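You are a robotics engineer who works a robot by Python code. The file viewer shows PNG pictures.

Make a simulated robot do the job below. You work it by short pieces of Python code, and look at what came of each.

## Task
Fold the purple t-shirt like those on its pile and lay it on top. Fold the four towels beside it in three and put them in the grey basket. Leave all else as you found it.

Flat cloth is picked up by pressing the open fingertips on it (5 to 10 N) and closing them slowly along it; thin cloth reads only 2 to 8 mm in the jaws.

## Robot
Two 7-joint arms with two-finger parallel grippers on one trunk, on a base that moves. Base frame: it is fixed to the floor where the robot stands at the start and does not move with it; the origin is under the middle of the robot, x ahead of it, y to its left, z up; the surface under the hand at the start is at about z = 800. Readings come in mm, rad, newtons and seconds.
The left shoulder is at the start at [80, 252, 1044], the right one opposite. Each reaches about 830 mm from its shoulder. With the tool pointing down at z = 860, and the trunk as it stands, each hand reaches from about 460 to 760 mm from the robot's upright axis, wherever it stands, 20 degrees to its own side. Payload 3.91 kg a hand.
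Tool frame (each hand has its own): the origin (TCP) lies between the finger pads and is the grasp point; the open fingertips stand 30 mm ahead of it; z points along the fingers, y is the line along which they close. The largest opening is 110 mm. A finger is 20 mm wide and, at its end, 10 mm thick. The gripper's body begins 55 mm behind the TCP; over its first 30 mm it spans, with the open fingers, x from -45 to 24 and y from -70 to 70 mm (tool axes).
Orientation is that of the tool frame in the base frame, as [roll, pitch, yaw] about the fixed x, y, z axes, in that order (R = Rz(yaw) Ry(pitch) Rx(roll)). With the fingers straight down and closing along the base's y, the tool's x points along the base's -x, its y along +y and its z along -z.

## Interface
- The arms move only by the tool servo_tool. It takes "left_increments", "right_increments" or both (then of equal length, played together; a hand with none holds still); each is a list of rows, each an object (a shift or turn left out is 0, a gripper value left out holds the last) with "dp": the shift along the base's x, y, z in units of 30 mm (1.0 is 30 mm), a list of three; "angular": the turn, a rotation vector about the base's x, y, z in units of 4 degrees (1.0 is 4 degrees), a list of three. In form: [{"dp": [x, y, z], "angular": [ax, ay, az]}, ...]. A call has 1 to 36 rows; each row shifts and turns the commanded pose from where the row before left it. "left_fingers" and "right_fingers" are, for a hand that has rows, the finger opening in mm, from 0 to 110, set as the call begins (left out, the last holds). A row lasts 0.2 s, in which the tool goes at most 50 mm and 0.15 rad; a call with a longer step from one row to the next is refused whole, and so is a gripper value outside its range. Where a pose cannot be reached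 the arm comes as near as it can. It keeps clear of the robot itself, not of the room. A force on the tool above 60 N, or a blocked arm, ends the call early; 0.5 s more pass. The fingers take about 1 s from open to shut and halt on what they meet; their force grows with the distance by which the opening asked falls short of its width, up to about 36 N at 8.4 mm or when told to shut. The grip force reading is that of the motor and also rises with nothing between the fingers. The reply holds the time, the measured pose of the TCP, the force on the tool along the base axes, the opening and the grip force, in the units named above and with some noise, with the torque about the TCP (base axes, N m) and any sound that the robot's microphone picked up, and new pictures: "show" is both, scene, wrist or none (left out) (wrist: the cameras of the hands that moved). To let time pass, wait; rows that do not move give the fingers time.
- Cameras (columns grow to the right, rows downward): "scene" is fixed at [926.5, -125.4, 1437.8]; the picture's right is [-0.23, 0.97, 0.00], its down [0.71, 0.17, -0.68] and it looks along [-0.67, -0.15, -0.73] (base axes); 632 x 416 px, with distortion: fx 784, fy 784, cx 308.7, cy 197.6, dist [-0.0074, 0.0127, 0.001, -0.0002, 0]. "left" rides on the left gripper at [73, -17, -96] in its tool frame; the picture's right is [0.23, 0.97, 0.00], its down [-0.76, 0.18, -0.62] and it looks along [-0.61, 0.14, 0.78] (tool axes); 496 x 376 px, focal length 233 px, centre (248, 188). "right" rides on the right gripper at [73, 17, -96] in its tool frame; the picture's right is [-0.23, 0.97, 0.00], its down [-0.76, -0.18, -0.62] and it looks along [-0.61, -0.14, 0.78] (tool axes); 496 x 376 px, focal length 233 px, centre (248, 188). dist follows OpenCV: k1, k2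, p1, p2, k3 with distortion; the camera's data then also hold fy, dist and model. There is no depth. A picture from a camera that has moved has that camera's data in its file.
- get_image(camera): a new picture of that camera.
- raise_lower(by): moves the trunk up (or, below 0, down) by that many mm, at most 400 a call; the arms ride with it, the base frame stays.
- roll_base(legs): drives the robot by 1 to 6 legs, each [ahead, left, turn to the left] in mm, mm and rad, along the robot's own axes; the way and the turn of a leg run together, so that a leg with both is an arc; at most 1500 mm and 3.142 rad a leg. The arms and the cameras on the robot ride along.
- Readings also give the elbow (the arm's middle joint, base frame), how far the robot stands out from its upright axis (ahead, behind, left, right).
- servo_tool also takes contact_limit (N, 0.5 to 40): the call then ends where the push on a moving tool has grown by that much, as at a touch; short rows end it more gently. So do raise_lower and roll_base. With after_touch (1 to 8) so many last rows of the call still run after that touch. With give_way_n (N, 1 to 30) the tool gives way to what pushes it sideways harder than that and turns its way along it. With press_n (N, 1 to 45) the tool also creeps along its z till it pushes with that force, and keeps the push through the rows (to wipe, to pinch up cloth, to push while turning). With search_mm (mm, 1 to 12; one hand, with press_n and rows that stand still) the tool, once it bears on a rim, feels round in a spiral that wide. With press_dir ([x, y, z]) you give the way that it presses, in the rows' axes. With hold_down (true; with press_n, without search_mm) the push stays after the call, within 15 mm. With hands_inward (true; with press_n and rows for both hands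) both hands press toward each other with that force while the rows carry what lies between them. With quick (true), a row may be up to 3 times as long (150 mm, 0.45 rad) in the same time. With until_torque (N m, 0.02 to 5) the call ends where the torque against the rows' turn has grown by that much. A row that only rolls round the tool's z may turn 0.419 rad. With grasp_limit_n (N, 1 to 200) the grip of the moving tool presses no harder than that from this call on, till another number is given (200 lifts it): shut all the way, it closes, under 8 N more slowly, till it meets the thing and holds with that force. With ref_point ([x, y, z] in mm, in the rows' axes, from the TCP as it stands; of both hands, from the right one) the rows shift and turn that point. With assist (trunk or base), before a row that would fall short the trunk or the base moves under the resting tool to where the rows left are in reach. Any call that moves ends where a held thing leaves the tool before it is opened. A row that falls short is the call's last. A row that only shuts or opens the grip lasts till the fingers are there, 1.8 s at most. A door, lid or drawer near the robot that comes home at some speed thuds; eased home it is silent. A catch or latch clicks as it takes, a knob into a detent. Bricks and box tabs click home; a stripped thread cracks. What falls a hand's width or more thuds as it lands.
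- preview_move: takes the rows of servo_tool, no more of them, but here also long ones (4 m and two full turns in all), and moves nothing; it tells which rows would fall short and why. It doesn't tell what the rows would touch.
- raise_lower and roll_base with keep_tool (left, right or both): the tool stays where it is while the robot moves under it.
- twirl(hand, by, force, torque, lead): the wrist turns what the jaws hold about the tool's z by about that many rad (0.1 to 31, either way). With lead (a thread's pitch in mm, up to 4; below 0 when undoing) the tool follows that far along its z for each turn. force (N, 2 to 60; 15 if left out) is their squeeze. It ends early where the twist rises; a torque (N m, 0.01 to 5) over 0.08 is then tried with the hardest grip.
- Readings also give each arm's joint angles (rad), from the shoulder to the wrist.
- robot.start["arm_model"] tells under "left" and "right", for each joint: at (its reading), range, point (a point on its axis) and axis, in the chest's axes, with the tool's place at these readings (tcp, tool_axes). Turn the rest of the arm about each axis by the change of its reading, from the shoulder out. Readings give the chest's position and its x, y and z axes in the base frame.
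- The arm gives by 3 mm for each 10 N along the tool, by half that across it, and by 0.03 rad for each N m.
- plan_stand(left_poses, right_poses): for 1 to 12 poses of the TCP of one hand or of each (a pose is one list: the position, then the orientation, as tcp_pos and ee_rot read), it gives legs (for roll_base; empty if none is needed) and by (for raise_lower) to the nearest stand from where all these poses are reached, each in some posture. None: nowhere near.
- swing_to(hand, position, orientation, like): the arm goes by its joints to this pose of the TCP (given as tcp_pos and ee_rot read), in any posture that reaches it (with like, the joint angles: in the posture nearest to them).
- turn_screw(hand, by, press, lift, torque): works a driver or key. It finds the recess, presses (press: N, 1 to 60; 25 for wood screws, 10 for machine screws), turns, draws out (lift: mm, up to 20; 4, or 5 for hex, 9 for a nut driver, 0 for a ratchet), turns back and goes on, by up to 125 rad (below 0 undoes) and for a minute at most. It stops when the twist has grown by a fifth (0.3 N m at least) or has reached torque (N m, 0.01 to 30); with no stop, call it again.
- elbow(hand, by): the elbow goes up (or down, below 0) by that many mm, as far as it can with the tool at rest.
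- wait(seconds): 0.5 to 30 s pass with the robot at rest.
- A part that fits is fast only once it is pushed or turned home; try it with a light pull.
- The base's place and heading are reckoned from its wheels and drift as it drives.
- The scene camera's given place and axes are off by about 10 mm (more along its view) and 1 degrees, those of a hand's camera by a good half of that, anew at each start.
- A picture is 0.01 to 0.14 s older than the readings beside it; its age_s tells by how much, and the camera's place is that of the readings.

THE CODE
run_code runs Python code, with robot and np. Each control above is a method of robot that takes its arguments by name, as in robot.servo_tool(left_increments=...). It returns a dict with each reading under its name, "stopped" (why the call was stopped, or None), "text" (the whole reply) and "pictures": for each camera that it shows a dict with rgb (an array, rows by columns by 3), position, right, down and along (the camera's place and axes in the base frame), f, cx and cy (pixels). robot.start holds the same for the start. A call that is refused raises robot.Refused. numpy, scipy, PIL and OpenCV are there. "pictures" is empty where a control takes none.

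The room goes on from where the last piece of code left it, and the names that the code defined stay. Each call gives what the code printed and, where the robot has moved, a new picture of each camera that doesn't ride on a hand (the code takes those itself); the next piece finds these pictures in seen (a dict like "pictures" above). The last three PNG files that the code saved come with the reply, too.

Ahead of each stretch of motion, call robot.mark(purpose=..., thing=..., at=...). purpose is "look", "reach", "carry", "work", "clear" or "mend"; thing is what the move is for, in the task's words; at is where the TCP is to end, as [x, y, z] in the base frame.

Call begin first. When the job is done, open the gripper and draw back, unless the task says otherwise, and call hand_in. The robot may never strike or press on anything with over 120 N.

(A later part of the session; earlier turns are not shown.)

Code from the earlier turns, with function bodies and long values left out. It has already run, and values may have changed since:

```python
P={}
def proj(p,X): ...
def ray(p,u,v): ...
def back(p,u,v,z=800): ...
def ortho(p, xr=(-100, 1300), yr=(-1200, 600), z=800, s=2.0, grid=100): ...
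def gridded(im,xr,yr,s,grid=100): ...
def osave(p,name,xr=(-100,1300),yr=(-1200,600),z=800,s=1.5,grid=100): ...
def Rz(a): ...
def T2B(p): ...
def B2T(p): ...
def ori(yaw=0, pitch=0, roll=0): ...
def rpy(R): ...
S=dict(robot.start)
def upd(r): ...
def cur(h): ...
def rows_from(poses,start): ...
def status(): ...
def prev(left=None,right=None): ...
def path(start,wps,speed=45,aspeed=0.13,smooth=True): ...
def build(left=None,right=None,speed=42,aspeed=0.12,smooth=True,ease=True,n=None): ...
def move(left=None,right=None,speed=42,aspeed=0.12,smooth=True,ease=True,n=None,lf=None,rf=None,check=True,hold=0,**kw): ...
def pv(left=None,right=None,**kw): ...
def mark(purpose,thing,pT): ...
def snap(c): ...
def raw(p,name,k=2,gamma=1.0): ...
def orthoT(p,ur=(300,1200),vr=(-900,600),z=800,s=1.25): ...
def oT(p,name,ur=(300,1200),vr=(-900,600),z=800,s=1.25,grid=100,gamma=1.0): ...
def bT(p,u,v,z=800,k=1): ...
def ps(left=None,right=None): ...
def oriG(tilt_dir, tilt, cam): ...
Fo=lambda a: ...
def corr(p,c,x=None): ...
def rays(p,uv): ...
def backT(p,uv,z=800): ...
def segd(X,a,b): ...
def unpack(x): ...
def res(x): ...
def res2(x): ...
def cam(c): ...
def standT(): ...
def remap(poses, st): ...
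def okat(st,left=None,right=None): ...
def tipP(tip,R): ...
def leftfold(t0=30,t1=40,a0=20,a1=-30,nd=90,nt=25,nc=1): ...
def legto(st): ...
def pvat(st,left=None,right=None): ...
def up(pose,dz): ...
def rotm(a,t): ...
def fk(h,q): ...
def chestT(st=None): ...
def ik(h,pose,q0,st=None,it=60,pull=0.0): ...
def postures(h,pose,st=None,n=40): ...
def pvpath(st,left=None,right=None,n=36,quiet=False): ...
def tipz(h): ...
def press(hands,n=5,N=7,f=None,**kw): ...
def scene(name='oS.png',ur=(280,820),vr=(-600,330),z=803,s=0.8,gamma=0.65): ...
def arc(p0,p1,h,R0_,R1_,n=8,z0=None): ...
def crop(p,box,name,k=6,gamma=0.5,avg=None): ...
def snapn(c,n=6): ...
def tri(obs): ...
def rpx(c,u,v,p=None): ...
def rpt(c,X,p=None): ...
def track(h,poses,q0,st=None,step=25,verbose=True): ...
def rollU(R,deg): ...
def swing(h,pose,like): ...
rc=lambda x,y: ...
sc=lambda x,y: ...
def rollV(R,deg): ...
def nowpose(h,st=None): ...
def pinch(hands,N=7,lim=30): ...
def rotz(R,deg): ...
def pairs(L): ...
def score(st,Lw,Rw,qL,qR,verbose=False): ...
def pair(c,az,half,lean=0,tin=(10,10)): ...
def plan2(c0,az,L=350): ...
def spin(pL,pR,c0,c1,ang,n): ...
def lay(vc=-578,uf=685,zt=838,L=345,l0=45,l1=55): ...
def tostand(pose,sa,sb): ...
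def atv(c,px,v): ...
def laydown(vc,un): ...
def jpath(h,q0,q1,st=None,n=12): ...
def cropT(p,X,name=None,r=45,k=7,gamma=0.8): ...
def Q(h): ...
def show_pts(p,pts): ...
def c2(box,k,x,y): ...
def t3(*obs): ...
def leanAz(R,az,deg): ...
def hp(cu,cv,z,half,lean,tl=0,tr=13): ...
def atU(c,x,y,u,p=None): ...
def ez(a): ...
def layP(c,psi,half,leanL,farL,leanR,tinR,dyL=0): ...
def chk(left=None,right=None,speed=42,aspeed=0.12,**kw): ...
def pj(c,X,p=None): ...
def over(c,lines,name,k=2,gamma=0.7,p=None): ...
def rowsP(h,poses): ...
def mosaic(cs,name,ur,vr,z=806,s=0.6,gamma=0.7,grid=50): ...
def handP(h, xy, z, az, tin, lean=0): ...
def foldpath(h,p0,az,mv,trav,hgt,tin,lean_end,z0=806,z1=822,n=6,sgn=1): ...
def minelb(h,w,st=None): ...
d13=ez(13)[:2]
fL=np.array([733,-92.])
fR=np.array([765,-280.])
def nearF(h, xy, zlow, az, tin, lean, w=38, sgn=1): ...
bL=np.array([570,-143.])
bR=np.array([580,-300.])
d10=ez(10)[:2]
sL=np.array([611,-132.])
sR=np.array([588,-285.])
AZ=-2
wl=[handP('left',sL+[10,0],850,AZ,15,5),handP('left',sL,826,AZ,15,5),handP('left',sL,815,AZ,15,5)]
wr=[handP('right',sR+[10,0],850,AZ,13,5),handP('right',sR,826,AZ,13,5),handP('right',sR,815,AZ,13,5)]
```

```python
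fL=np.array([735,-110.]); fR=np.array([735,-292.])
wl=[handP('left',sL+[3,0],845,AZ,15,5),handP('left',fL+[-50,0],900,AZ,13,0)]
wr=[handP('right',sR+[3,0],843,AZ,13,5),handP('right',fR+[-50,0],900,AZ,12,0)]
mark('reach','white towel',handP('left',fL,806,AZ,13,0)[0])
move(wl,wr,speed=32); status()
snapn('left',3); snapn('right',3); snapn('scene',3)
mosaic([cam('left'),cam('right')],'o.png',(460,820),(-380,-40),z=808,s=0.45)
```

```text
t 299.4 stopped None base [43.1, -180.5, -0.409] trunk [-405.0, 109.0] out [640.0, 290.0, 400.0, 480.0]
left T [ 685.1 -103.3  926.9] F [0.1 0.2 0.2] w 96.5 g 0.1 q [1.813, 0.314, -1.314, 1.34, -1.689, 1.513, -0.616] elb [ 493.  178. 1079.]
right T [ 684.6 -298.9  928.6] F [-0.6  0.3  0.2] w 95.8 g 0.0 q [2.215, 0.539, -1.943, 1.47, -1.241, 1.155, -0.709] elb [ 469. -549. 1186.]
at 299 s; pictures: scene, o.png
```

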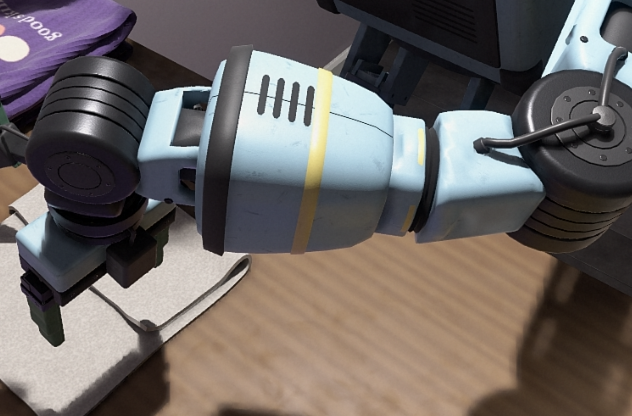

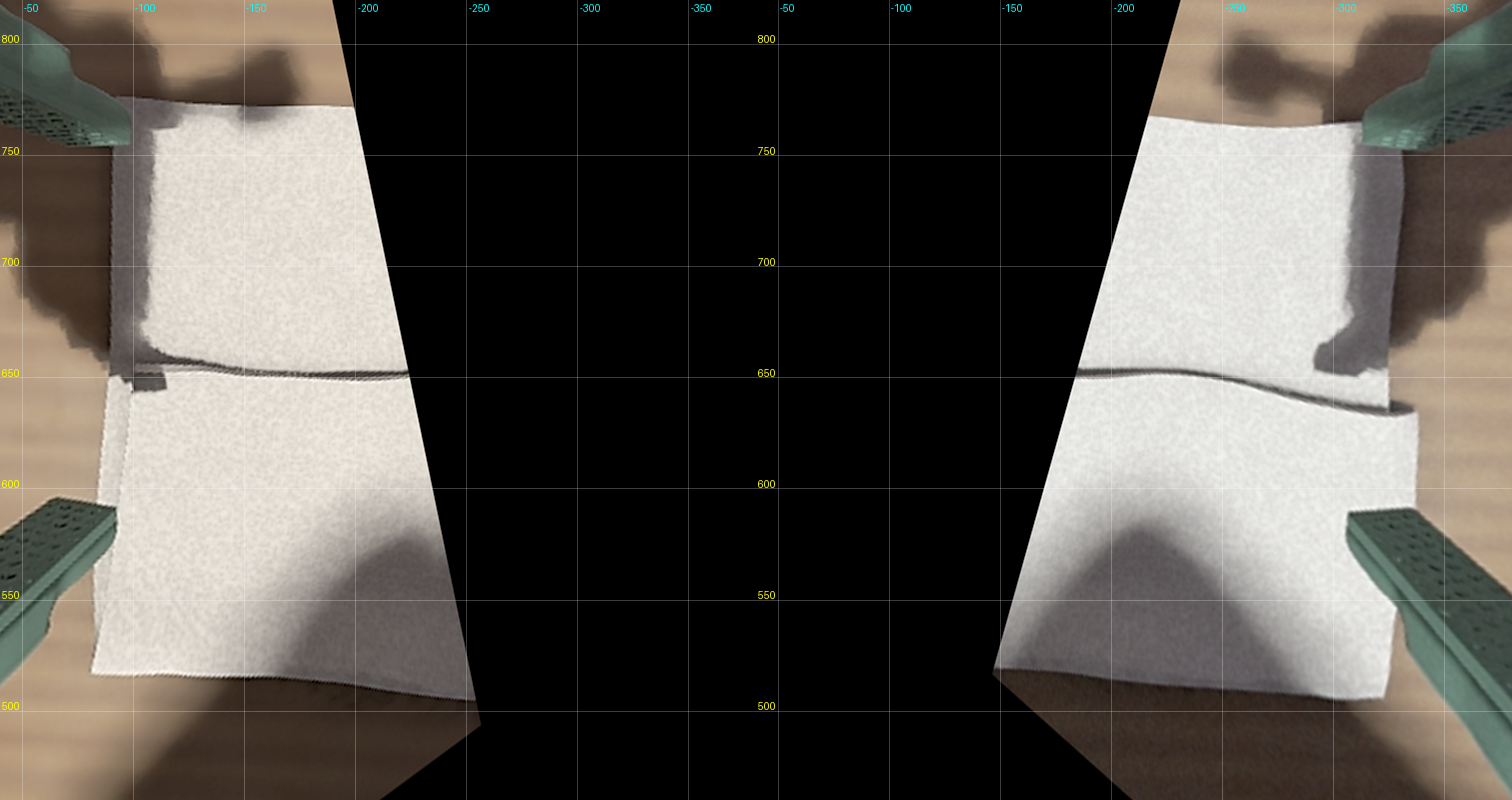

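```python
def flap(h,g,az,sgn,r0,r1,a_end,lean_end,tin,zb=808,n=6,z0=806,slide=0):
    # g: pinch point; fold base lies r0 from g toward sgn*az; returns poses on an arc about it
    d=ez(az)[:2]*sgn; base=np.asarray(g)+d*r0; out=[]
    for k in range(1,n+1):
        s=k/n; a=np.radians(a_end*s); r=r0+(r1-r0)*s
        out.append(handP(h,base-d*r*np.cos(a)+slide*s*ez(az+90)[:2],z0+(zb-z0)*s+r*np.sin(a),az,tin,-sgn*lean_end*s))
    return out
AZ=-2.5
gL=np.array([746.5,-116.]); gR=np.array([735.5,-305.]); TL,TR=12,10
for h,g,tin in(('left',gL,TL),('right',gR,TR)):
    w=[handP(h,g,835,AZ,tin),handP(h,g,812,AZ,tin)]+flap(h,g,AZ,-1,78,70,138,65,tin,zb=812)
    p=w[-1]; w.append((p[0]+[-65,0,0],p[1]))
    track(h,[nowpose(h)]+w,Q(h)); globals()['w_'+h]=w
pvpath(None,w_left,w_right);
```

```text
[ 1.81  0.32 -1.31  1.34 -1.69  1.51 -0.62] err 0 elb [ 492.  178. 1079.] wr [ 686.  -60. 1112.]
  [ 1.78  0.11 -1.35  0.85 -1.72  1.42 -0.91] err 0 elb [ 498.  110. 1066.] wr [ 748.  -70. 1050.]
  [ 1.75  0.09 -1.36  0.81 -1.73  1.38 -0.94] err 0 elb [ 496.  105. 1056.] wr [ 749.  -70. 1027.]
  [ 1.76  0.26 -1.4   1.2  -1.86  1.29 -0.71] err 0 elb [ 491.  159. 1058.] wr [ 701.  -68. 1048.]
  [ 1.77  0.38 -1.44  1.52 -2.04  1.22 -0.49] err 0 elb [ 484.  198. 1064.] wr [ 644.  -66. 1062.]
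  [ 1.77  0.47 -1.5   1.79 -2.29  1.21 -0.28] err 0 elb [ 474.  226. 1065.] wr [ 581.  -63. 1060.]
  [ 1.73  0.52 -1.56  2.   -2.59  1.26 -0.09] err 0 elb [ 463.  243. 1053.] wr [ 520.  -60. 1039.]
  [ 2.07  0.43 -2.09  2.13 -2.86  1.23  0.46] err 0 elb [ 487.  217. 1140.] wr [ 466.  -58. 1002.]
  [ 2.37 -0.08 -2.57  2.16 -2.86  1.4   1.15] err 22 elb [ 492.   60. 1229.] wr [421. -76. 961.]
  [ 2.33 -0.15 -2.57  2.32 -2.86  1.62  1.24] err 12 elb [ 492.   35. 1214.] wr [356. -68. 957.]
  [ 2.22  0.54 -1.94  1.47 -1.24  1.15 -0.71] err 0 elb [ 469. -548. 1186.] wr [ 683. -338. 1114.]
  [ 2.07  0.41 -1.95  1.14 -1.24  1.14 -0.89] err 0 elb [ 489. -508. 1142.] wr [ 734. -343. 1052.]
  [ 2.03  0.39 -1.96  1.11 -1.25  1.11 -0.9 ] err 0 elb [ 490. -504. 1129.] wr [ 734. -343. 1029.]
  [ 2.14  0.5  -2.04  1.42 -1.44  0.92 -0.66] err 0 elb [ 476. -538. 1163.] wr [ 686. -341. 1050.]
  [ 2.27  0.57 -2.15  1.7  -1.75  0.8  -0.33] err 0 elb [ 460. -561. 1196.] wr [ 628. -339. 1064.]
  [ 2.34  0.63 -2.22  1.96 -2.17  0.8   0.07] err 0 elb [ 447. -578. 1211.] wr [ 566. -336. 1061.]
  [ 2.29  0.68 -2.23  2.16 -2.59  0.98  0.35] err 0 elb [ 441. -593. 1195.] wr [ 505. -333. 1040.]
  [ 2.11  0.8  -2.12  2.29 -2.86  1.27  0.34] err 47 elb [ 422. -623. 1146.] wr [ 462. -345. 1019.]
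  [ 2.36  0.2  -2.57  2.31 -2.86  1.5   1.03] err 50 elb [ 492. -450. 1224.] wr [ 411. -282.  978.]
  [ 2.28  0.11 -2.57  2.48 -2.86  1.77  1.13] err 47 elb [ 500. -423. 1200.] wr [ 342. -282.  975.]
left wp rows [ 6  8 12 16 20 24 28 32 36]
right wp rows [ 6  8 12 16 20 24 28 32 36]
left hand would fall short: row 30, 31, 32 (row 30: joint 3, 5 at its end (1 is at the shoulder); short by 9.0 mm and 0.052 rad; another posture of the arm reaches the last pose; with assist the robot looks for a place from which the rows are in reach)
right hand would fall short: row 28, 29, 30, 31, 32, 33, 34, 35, 36 (row 28: joint 5 at its end (1 is at the shoulder); short by 9.0 mm and 0.052 rad; another posture of the arm reaches the last pose; with assist the robot looks for a place from which the rows are in reach)
at 299 s; pictures: scene
```

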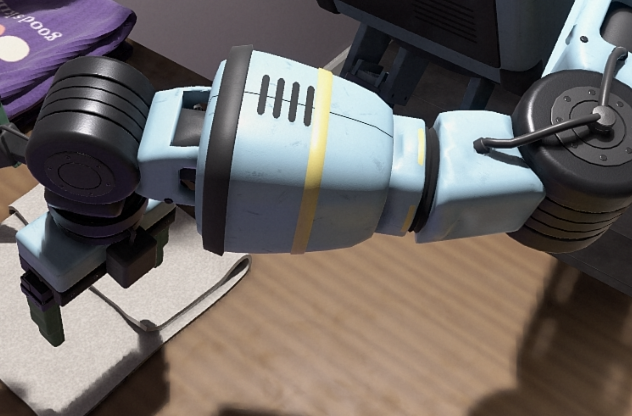

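```python
def flap(h,g,az,sgn,r0,r1,a_end,lean_end,tin,zb=808,n=6,z0=806,slide=0,tin1=None):
    d=ez(az)[:2]*sgn; base=np.asarray(g)+d*r0; out=[]; tin1=tin if tin1 is None else tin1
    for k in range(1,n+1):
        s=k/n; a=np.radians(a_end*s); r=r0+(r1-r0)*s
        out.append(handP(h,base-d*r*np.cos(a)+slide*s*ez(az+90)[:2],z0+(zb-z0)*s+r*np.sin(a),az,tin+(tin1-tin)*s,-sgn*lean_end*s))
    return out
for ln,t1 in((48,12),(55,20),(60,25),(65,30)):
    res=[]
    for h,g,tin in(('left',gL,TL),('right',gR,TR)):
        w=[handP(h,g,835,AZ,tin),handP(h,g,812,AZ,tin)]+flap(h,g,AZ,-1,78,70,135,ln,tin,zb=812,tin1=t1)
        p=w[-1]; w.append((p[0]+[-55,0,0],p[1])); globals()['w_'+h]=w
        res.append(minelb(h,w))
    print(ln,t1,res,pvpath(None,w_left,w_right,quiet=True)[:150])
```

```text
48 12 [(np.float64(105.0), np.float64(250.0), np.float64(0.2)), (np.float64(-633.0), np.float64(-504.0), np.float64(13.5))] right hand would fall short: row 33, 34, 35, 36 (row 33: joint 5 at its end (1 is at the shoulder); short by 10.0 mm and 0.0 rad; another posture of t
55 20 [(np.float64(56.0), np.float64(304.0), np.float64(65.6)), (np.float64(-633.0), np.float64(-273.0), np.float64(25.6))] left hand would fall short: row 31, 32, 33, 34, 35, 36 (row 31: joint 5 at its end (1 is at the shoulder); short by 9.0 mm and 0.052 rad; another post
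60 25 [(np.float64(-31.0), np.float64(283.0), np.float64(19.0)), (np.float64(-661.0), np.float64(-503.0), np.float64(0.1))] left hand would fall short: row 29, 30, 31, 32, 33, 34, 35, 36 (row 29: joint 5 at its end (1 is at the shoulder); short by 3.0 mm and 0.017 rad; anot
65 30 [(np.float64(82.0), np.float64(279.0), np.float64(0.3)), (np.float64(-665.0), np.float64(-504.0), np.float64(0.1))] left hand would fall short: row 29, 30, 31, 33, 34, 35, 36 (row 29: joint 5 at its end (1 is at the shoulder); short by 5.0 mm and 0.035 rad; another
at 299 s; pictures: scene
```

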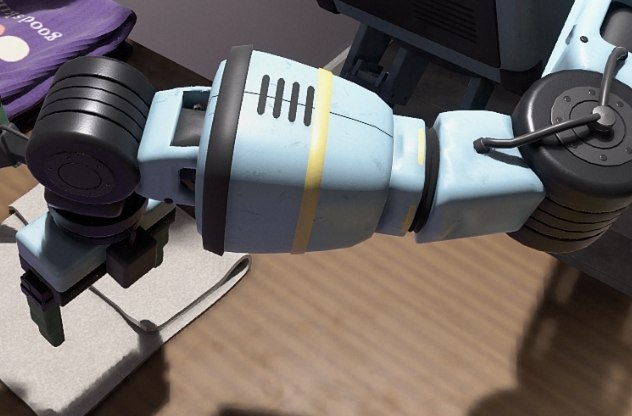

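```python
wl=[handP('left',gL+[-8,0],838,AZ,TL),handP('left',gL,820,AZ,TL),handP('left',gL,809.5,AZ,TL)]
wr=[handP('right',gR+[-8,0],838,AZ,TR),handP('right',gR,820,AZ,TR),handP('right',gR,808,AZ,TR)]
move(wl,wr,speed=26,lf=37,rf=37)
snapn('left',3); snapn('right',3)
raw(P['left'],'l.png',1.6,0.8); raw(P['right'],'r.png',1.6,0.8); print(S['left_width'],S['right_width'])
```

```text
36.4 36.4
at 301 s; pictures: scene, l.png, r.png
```

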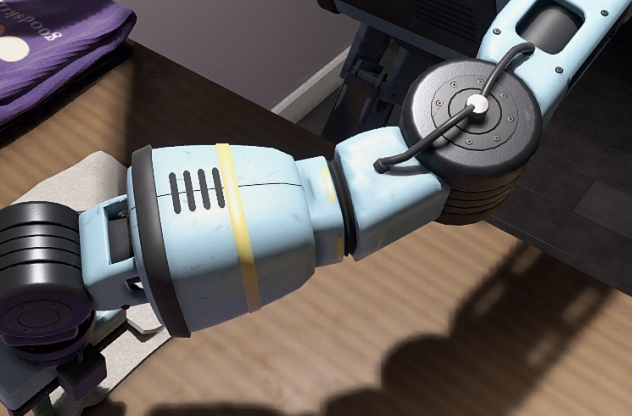

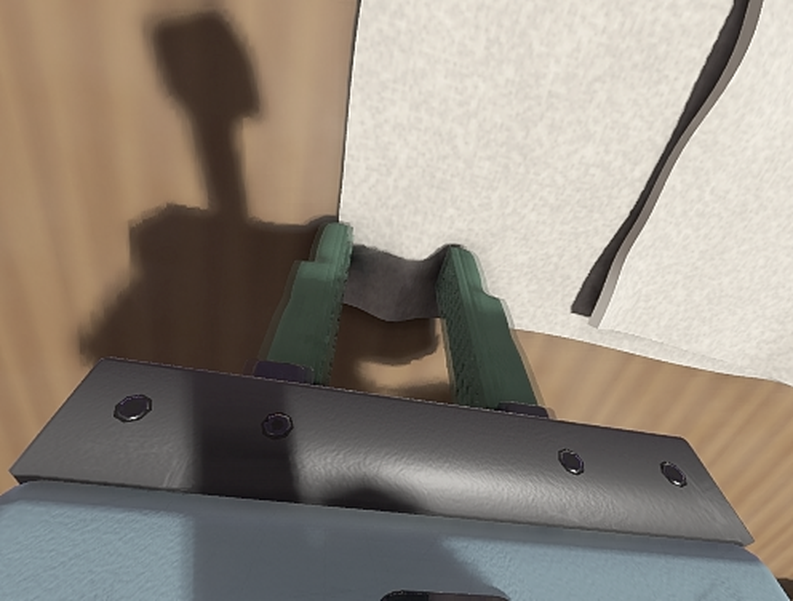

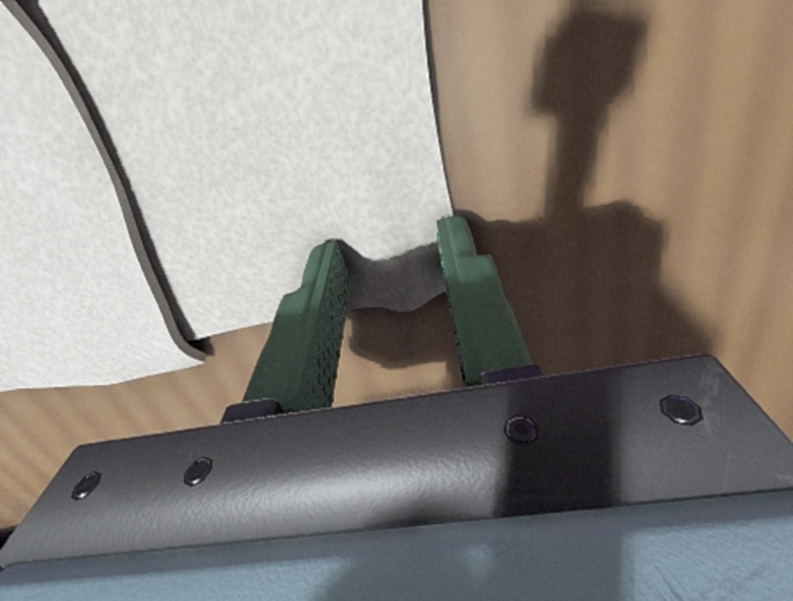

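```python
pinch(['left','right'],N=8,lim=30)
snapn('left',2); snapn('right',2)
mosaic([cam('left'),cam('right')],'o.png',(560,820),(-380,-40),z=808,s=0.45)
assert min(S['left_width'],S['right_width'])>0.5
```

```text
press None [('left', array([ 746.7, -115.7,  807.6]), array([0. , 0.9, 9.8]), 36.3, 0.1), ('right', array([ 735.4, -304.6,  806.3]), array([ 0.1, -0.4,  7.2]), 36.4, 0.1)]
press None [('left', array([ 745.8, -116.2,  807.8]), array([-1.1, -0.4,  8.2]), 4.3, 36.5), ('right', array([ 734.8, -304.3,  805.9]), array([-2.1,  0.8,  8.4]), 4.1, 36.6)]
at 305 s; pictures: scene, o.png
```

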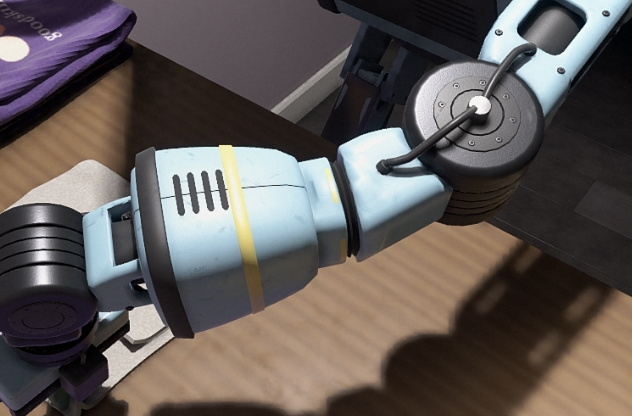

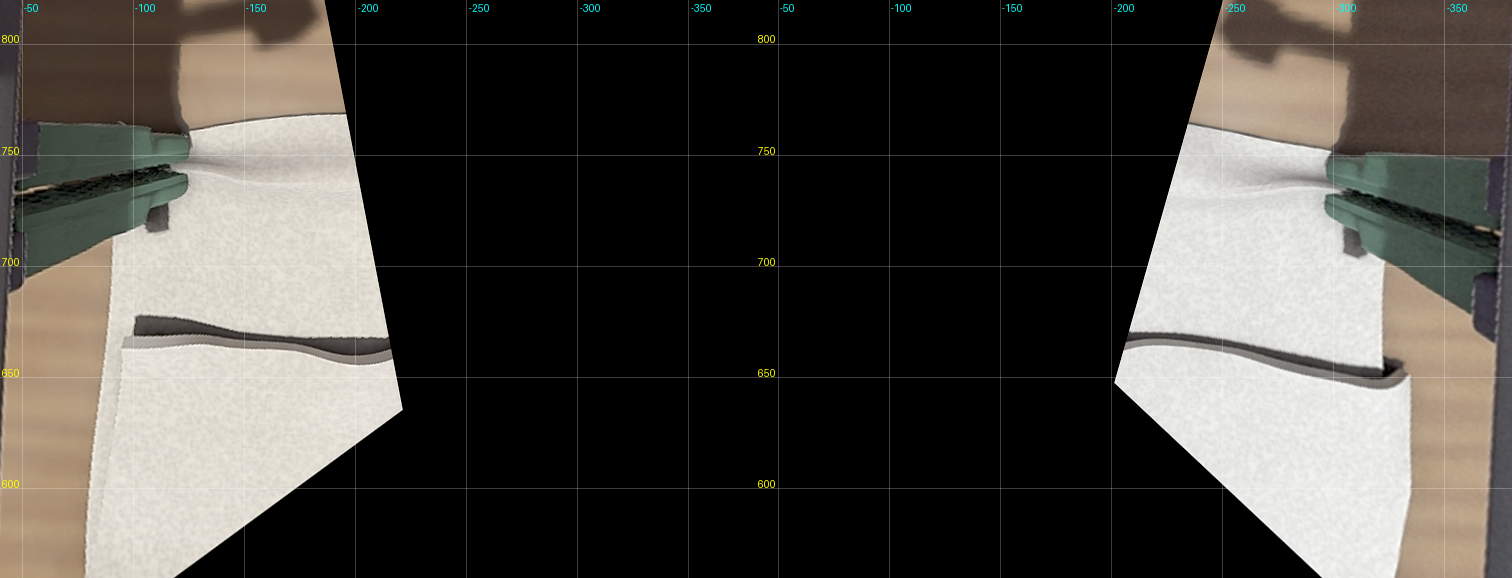

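```python
wl=flap('left',gL,AZ,-1,74,68,135,48,TL,zb=814,z0=808); wr=flap('right',gR,AZ,-1,77,71,135,48,TR,zb=814,z0=806,tin1=12)
mark('work','white towel',wl[-1][0])
move(wl,wr,speed=28,aspeed=0.11); status()
snapn('left',2); snapn('right',2); snapn('scene',2)
raw(P['left'],'l.png',1.6,0.8); raw(P['right'],'r.png',1.6,0.8); raw(P['scene'],'s.png',2,0.8)
```

```text
t 306.9 stopped None base [43.1, -180.5, -0.409] trunk [-405.0, 109.0] out [530.0, 290.0, 460.0, 550.0]
left T [ 603.5 -102.9  877.7] F [0. 0. 0.] w 3.9 g 35.6 q [1.616, 0.541, -1.6, 2.128, -2.834, 1.344, 0.003] elb [ 448.  248. 1020.]
right T [ 586.8 -305.   879.2] F [-0.2 -0.2 -0.3] w 3.9 g 35.9 q [1.922, 0.833, -1.969, 2.311, -2.862, 1.19, 0.253] elb [ 414. -628. 1104.]
at 307 s; pictures: scene, l.png, r.png, s.png
```

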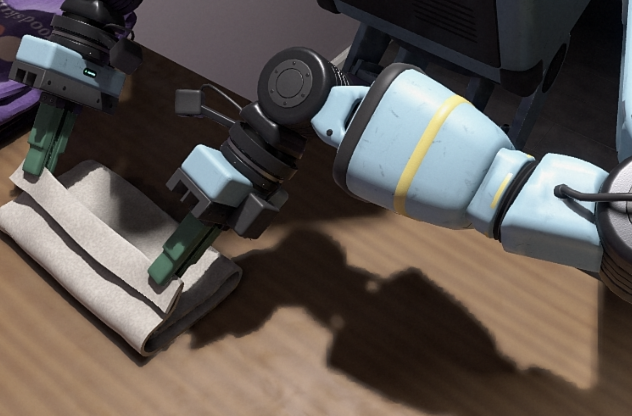

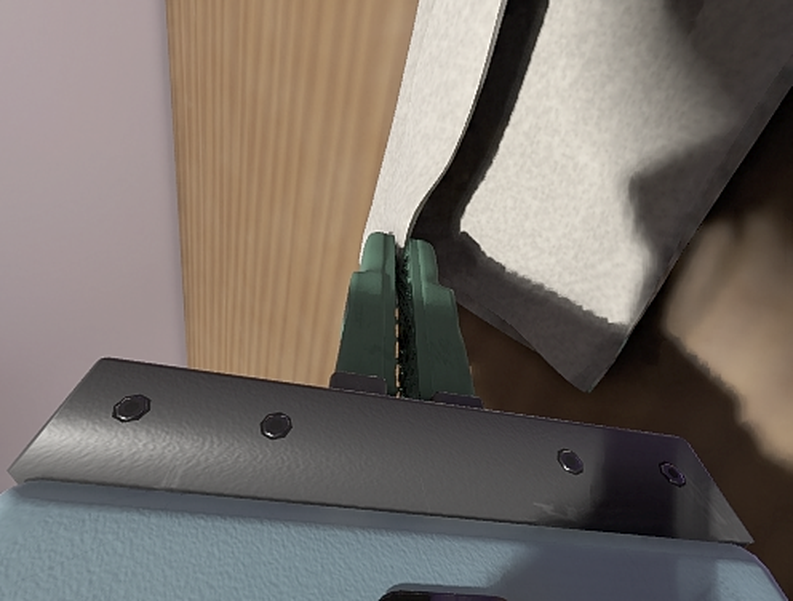

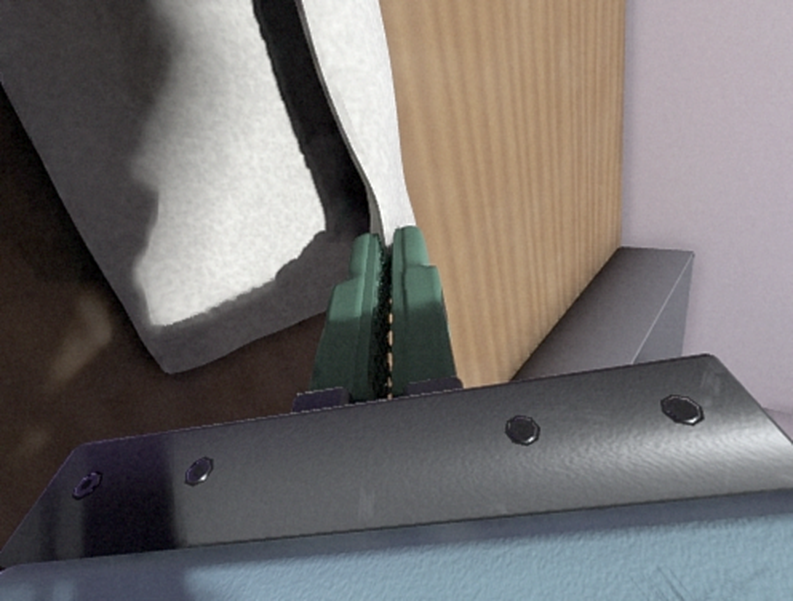

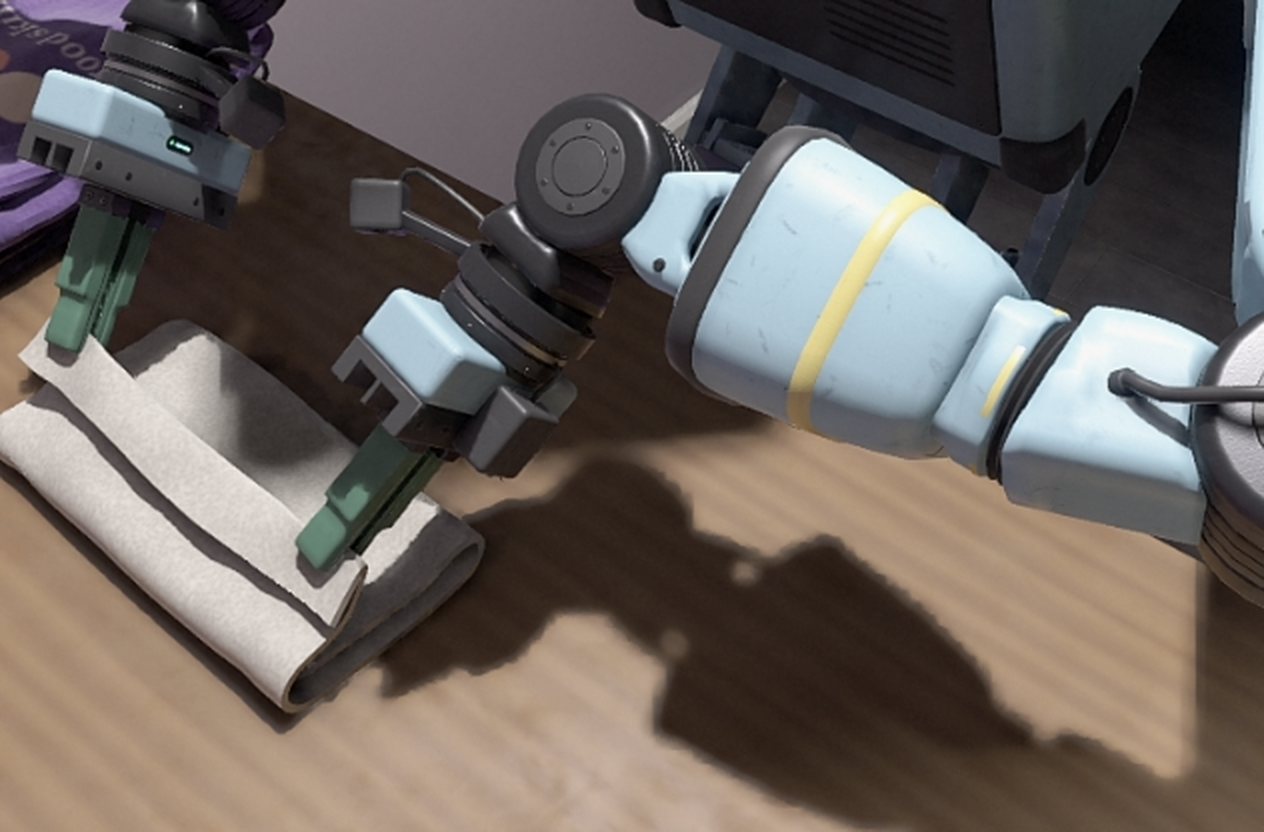

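```python
tl=tipz('left'); tr=tipz('right'); dA=ez(AZ)[:2]
wl=[handP('left',tl[:2]-dA*25,tl[2]-6,AZ,TL,44),handP('left',tl[:2]-dA*65,tl[2]-10,AZ,TL,36),handP('left',tl[:2]-dA*85+[0,25],tl[2]+25,AZ,TL,20)]
wr=[handP('right',tr[:2]-dA*25,tr[2]-6,AZ,11,43),handP('right',tr[:2]-dA*65,tr[2]-10,AZ,8,34),handP('right',tr[:2]-dA*85+[0,5],tr[2]+25,AZ,4,18)]
print(chk(wl,wr,28),minelb('right',wr))
mark('clear','white towel',wl[-1][0])
move(wl,wr,speed=28,lf=16,rf=16); status()
snapn('left',2); snapn('right',2); snapn('scene',3)
raw(P['scene'],'s.png',2,0.8)
oT(cam('scene'),'o.png',ur=(450,750),vr=(-380,-30),z=818,s=0.4,grid=50,gamma=0.7)
```

```text
every row is in reach (np.float64(-628.0), np.float64(-605.0), np.float64(0.2))
t 308.4 stopped None base [43.1, -180.5, -0.409] trunk [-405.0, 109.0] out [460.0, 290.0, 490.0, 530.0]
left T [530.2 -74.8 910.4] F [0.1 0.2 0.2] w 16.0 g 0.1 q [1.703, 0.625, -1.428, 2.253, -2.15, 1.473, -0.066] elb [ 446.  273. 1054.]
right T [ 514.4 -293.2  913.4] F [-0.4  0.   0.2] w 16.0 g 0.0 q [2.091, 0.749, -1.815, 2.349, -2.007, 1.36, 0.127] elb [ 435. -607. 1151.]
at 309 s; pictures: scene, s.png, o.png
```

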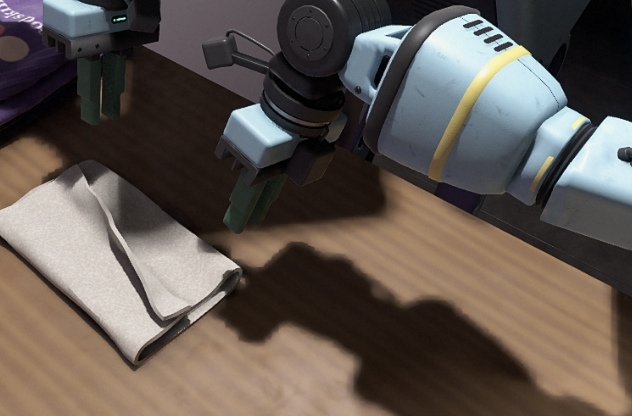

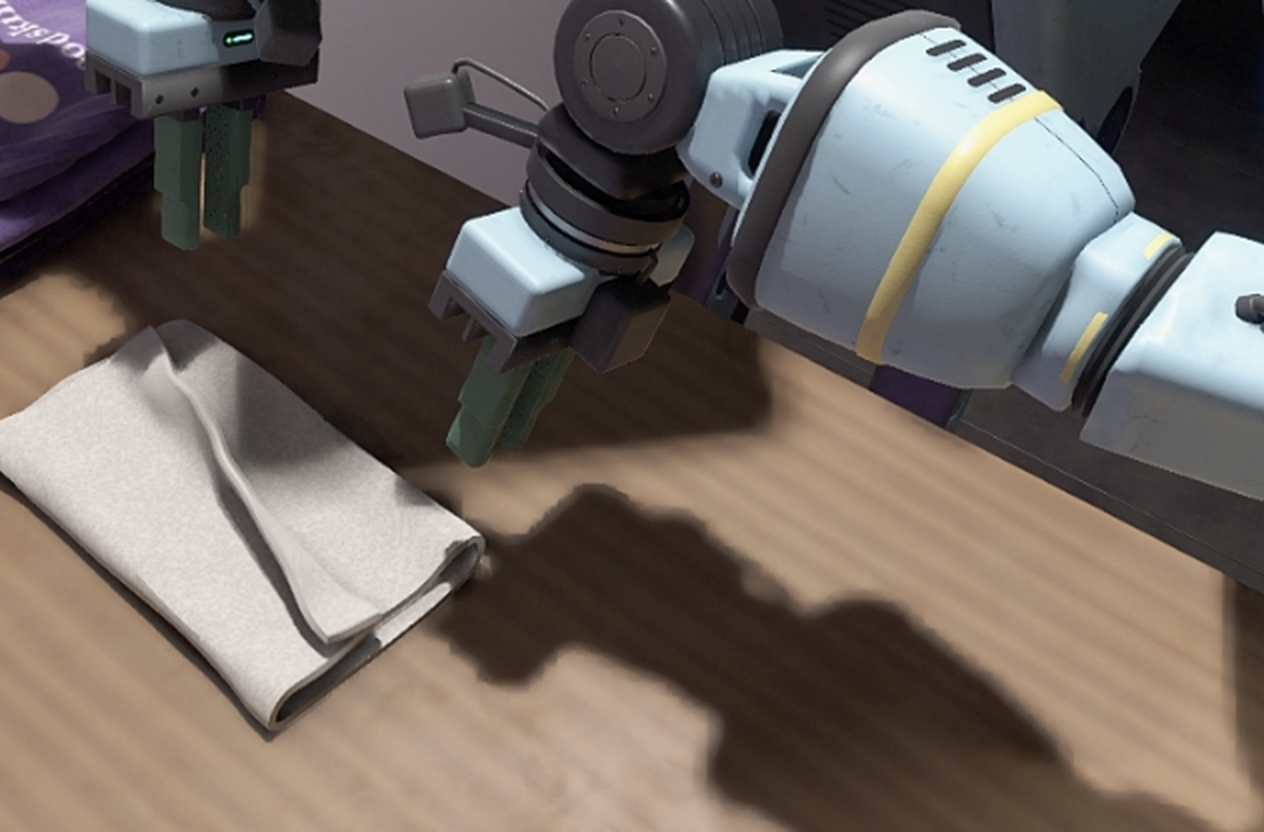

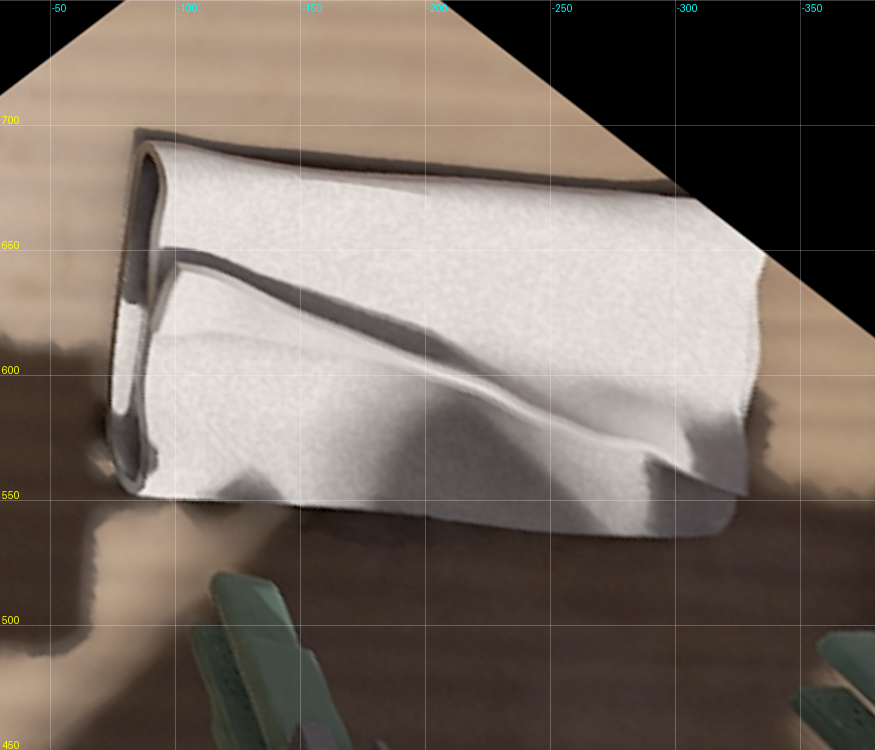

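```python
snapn('scene',4); oT(cam('scene'),'o.png',ur=(450,750),vr=(-380,-30),z=818,s=0.4,grid=50,gamma=0.7)
for tin in (15,25):
  for st in [(265,-148,0),(265,-100,0),(265,-50,0),(240,-100,0),(215,-148,0),(250,-148,-15),(250,-100,-15)]:
    w=[handP('right',(st[0]+500,st[1]-100),950,0,tin),tipP((878,-630,980),oriG(0,tin,1)),tipP((878,-630,815),oriG(0,tin,1))]
    o=track('right',[nowpose('right',st)]+w,Q('right'),st,verbose=False); E=np.array([x[2][3] for x in o])
    print(tin,st,'elb min v',E[:,1].min().round(0),'end',E[-1].round(0),'err',round(max(x[1] for x in o)*300,1),o[-1][0].round(2))
```

```text
15 (265, -148, 0) elb min v -676.0 end [ 527. -665. 1116.] err 0.1 [ 1.94  1.   -1.79  1.23 -1.58  1.02  0.25]
15 (265, -100, 0) elb min v -634.0 end [ 524. -619. 1112.] err 0.1 [ 1.91  1.01 -1.76  1.08 -1.51  1.02  0.07]
15 (265, -50, 0) elb min v -589.0 end [ 530. -564. 1106.] err 0.1 [ 1.88  0.99 -1.72  0.88 -1.42  1.04 -0.14]
15 (240, -100, 0) elb min v -623.0 end [ 524. -598. 1106.] err 0.1 [ 1.89  0.91 -1.74  0.91 -1.47  1.04 -0.01]
15 (215, -148, 0) elb min v -652.0 end [ 522. -623. 1104.] err 0.1 [ 1.9   0.81 -1.74  0.9  -1.5   1.05  0.08]
15 (250, -148, -15) elb min v -675.0 end [ 522. -583. 1090.] err 0.1 [ 1.88  0.38 -1.69  0.59 -1.49  1.1  -0.06]
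15 (250, -100, -15) elb min v -627.0 end [ 548. -482. 1081.] err 6.8 [ 1.85  0.21 -1.61  0.07 -1.39  1.15 -0.43]
25 (265, -148, 0) elb min v -695.0 end [ 498. -685. 1114.] err 0.1 [ 1.91  1.11 -1.79  1.39 -1.73  0.83  0.38]
25 (265, -100, 0) elb min v -653.0 end [ 492. -640. 1112.] err 0.1 [ 1.89  1.12 -1.76  1.27 -1.61  0.81  0.18]
25 (265, -50, 0) elb min v -606.0 end [ 493. -589. 1107.] err 0.1 [ 1.85  1.12 -1.73  1.09 -1.47  0.82 -0.05]
25 (240, -100, 0) elb min v -643.0 end [ 490. -625. 1106.] err 0.1 [ 1.87  1.04 -1.74  1.13 -1.56  0.83  0.11]
25 (215, -148, 0) elb min v -675.0 end [ 491. -653. 1105.] err 0.1 [ 1.89  0.94 -1.75  1.13 -1.62  0.84  0.23]
25 (250, -148, -15) elb min v -675.0 end [ 486. -631. 1091.] err 0.0 [ 1.87  0.56 -1.7   0.93 -1.6   0.88  0.13]
25 (250, -100, -15) elb min v -627.0 end [ 489. -578. 1085.] err 0.0 [ 1.85  0.55 -1.65  0.73 -1.51  0.9  -0.09]
at 309 s; pictures: o.png
```

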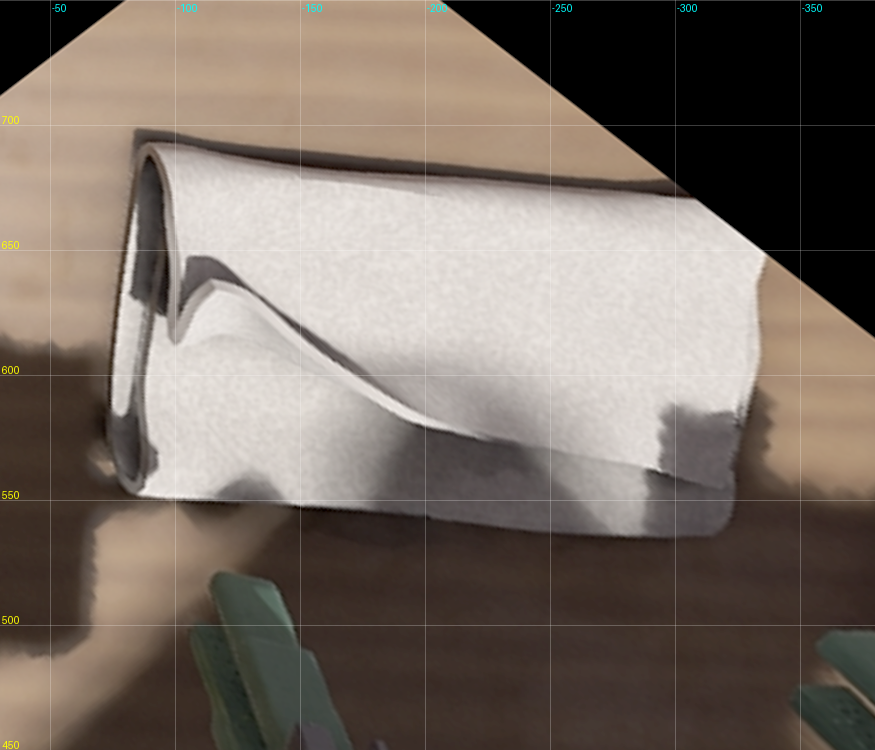

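```python
upd(robot.wait(seconds=1.0))
snapn('scene',4); oT(cam('scene'),'o.png',ur=(450,750),vr=(-380,-30),z=818,s=0.4,grid=50,gamma=0.7); raw(P['scene'],'s.png',2,0.8)
```

```text
at 310 s; pictures: scene, o.png, s.png
```

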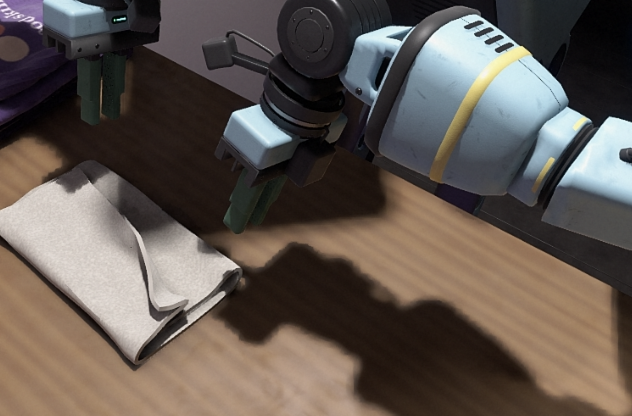

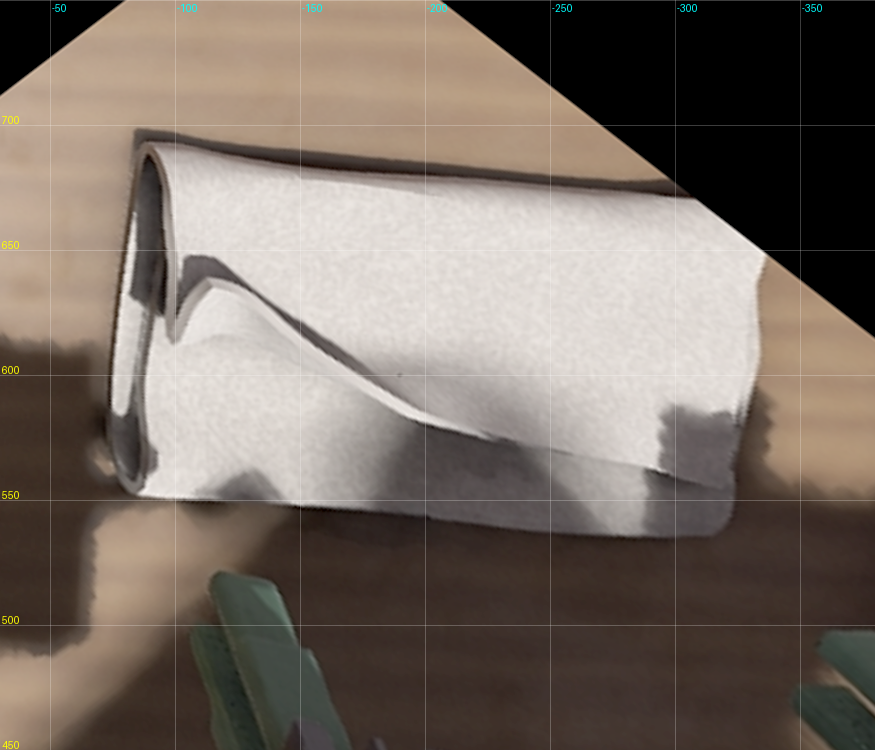

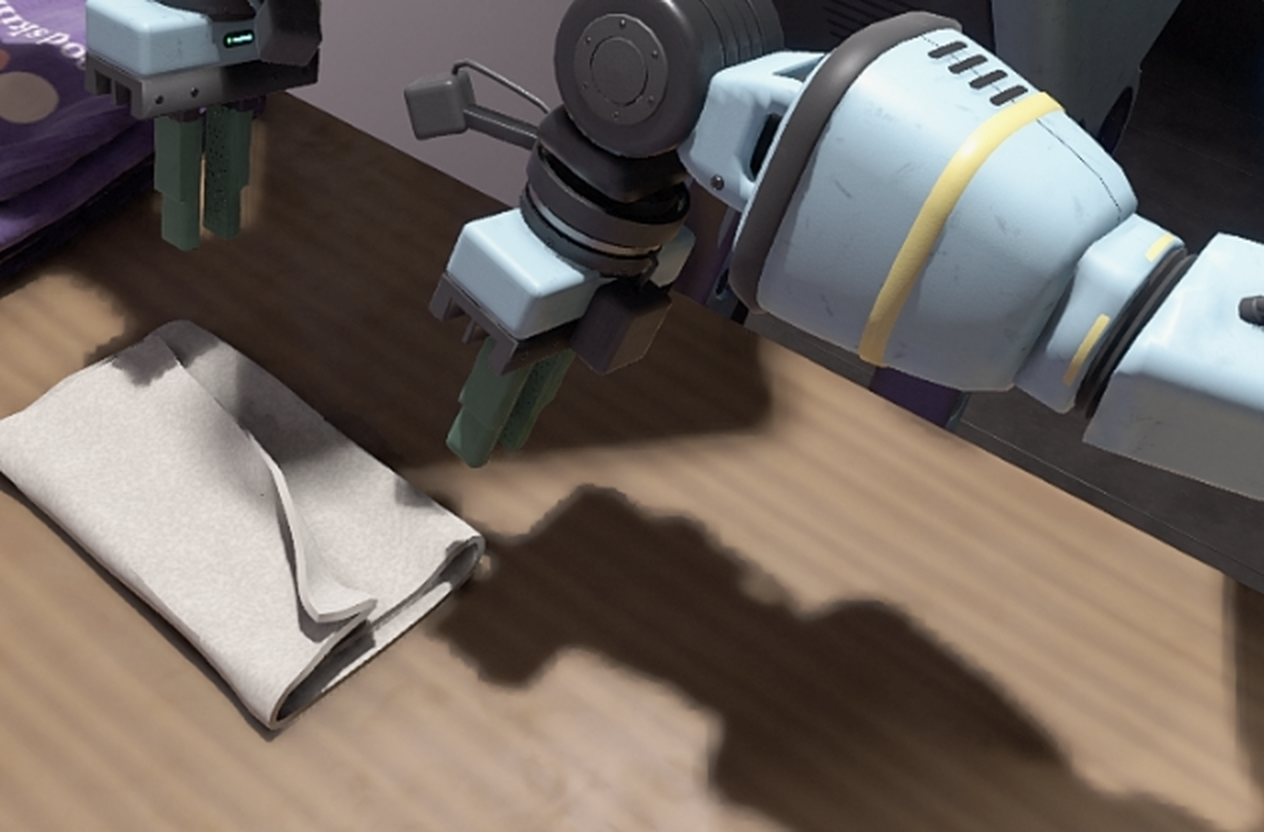

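```python
AZ=-4; dA=ez(AZ)[:2]; sR=np.array([664,-128.]); TR=15
wr=[handP('right',[590,-230],890,AZ,10,5),handP('right',sR+[-3,-5],862,AZ,TR,-5),handP('right',sR,838,AZ,TR,-5),handP('right',sR,820,AZ,TR,-5)]
wl=[handP('left',[530,30],930,0,10,12),handP('left',[530,110],975,0,8,5),handP('left',[530,140],995,0,6,0),handP('left',[530,150],1000,0,5,0)]
print(chk(wl,wr,36),minelb('right',wr))
mark('work','white towel',wr[-1][0])
move(wl,wr,speed=36,rf=4,lf=40)
press(['right'],n=2,N=6)
snapn('right',3); raw(P['right'],'r.png',2,0.9)
```

```text
every row is in reach (np.float64(-606.0), np.float64(-432.0), np.float64(0.0))
press None [('right', array([ 664.6, -127.9,  816.9]), array([-0.4,  0.2,  1.6]), 3.6, 0.2)]
at 313 s; pictures: scene, r.png
```

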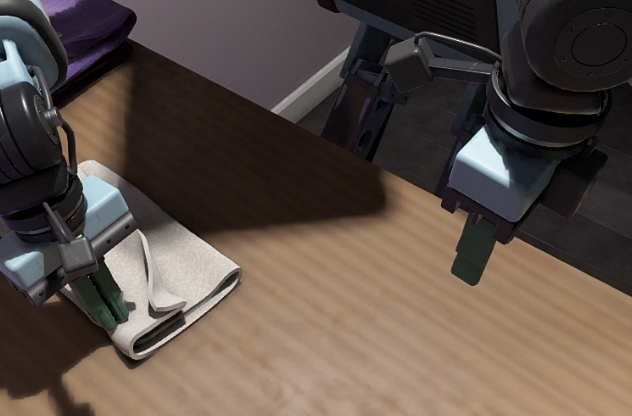

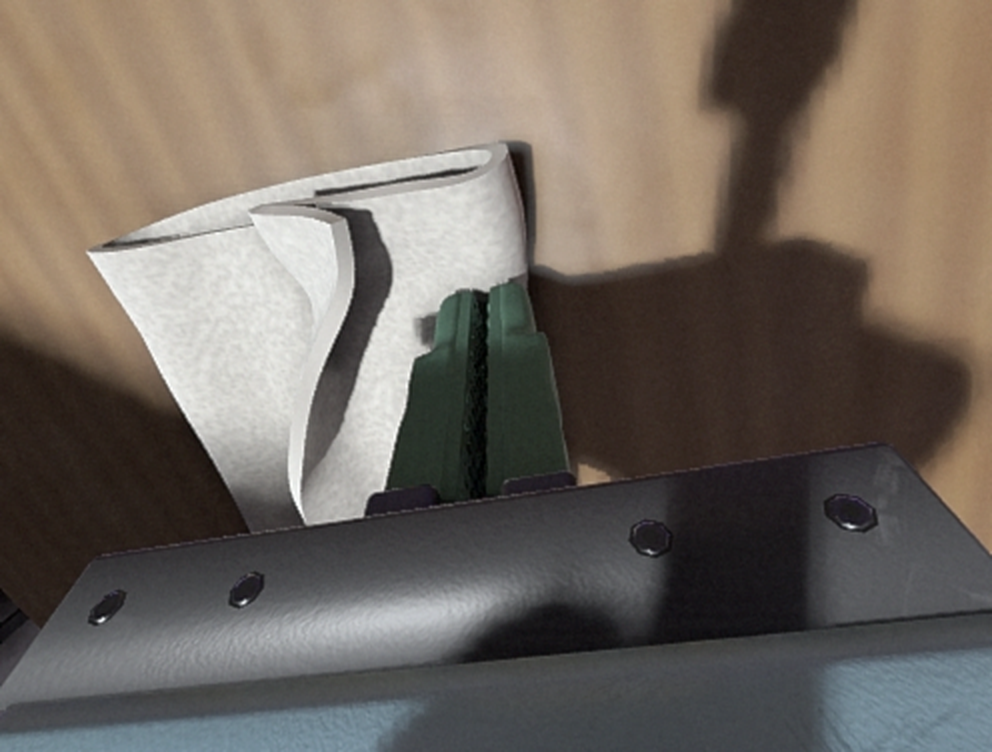

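```python
press(['right'],n=1,N=5)
t0=tipz('right')
move(None,[handP('right',t0[:2]-dA*46,t0[2]+3,AZ,TR,-5)],n=4,ease=False,rf=100,press_n=5,press_dir=[0,0,-1])
print(tipz('right'),B2T(S['right_contact_force']),S['right_width'])
snapn('right',3); raw(P['right'],'r.png',2,0.9); snapn('scene',3); raw(P['scene'],'s.png',2,0.8)
```

```text
press None [('right', array([ 664.3, -127.7,  815.6]), array([-0.5,  0.3,  2.3]), 3.6, 0.1)]
[ 619.09523726 -124.88604484  814.93572935] [0.32694912 0.25120564 2.6       ] 99.5
at 315 s; pictures: scene, r.png, s.png
```

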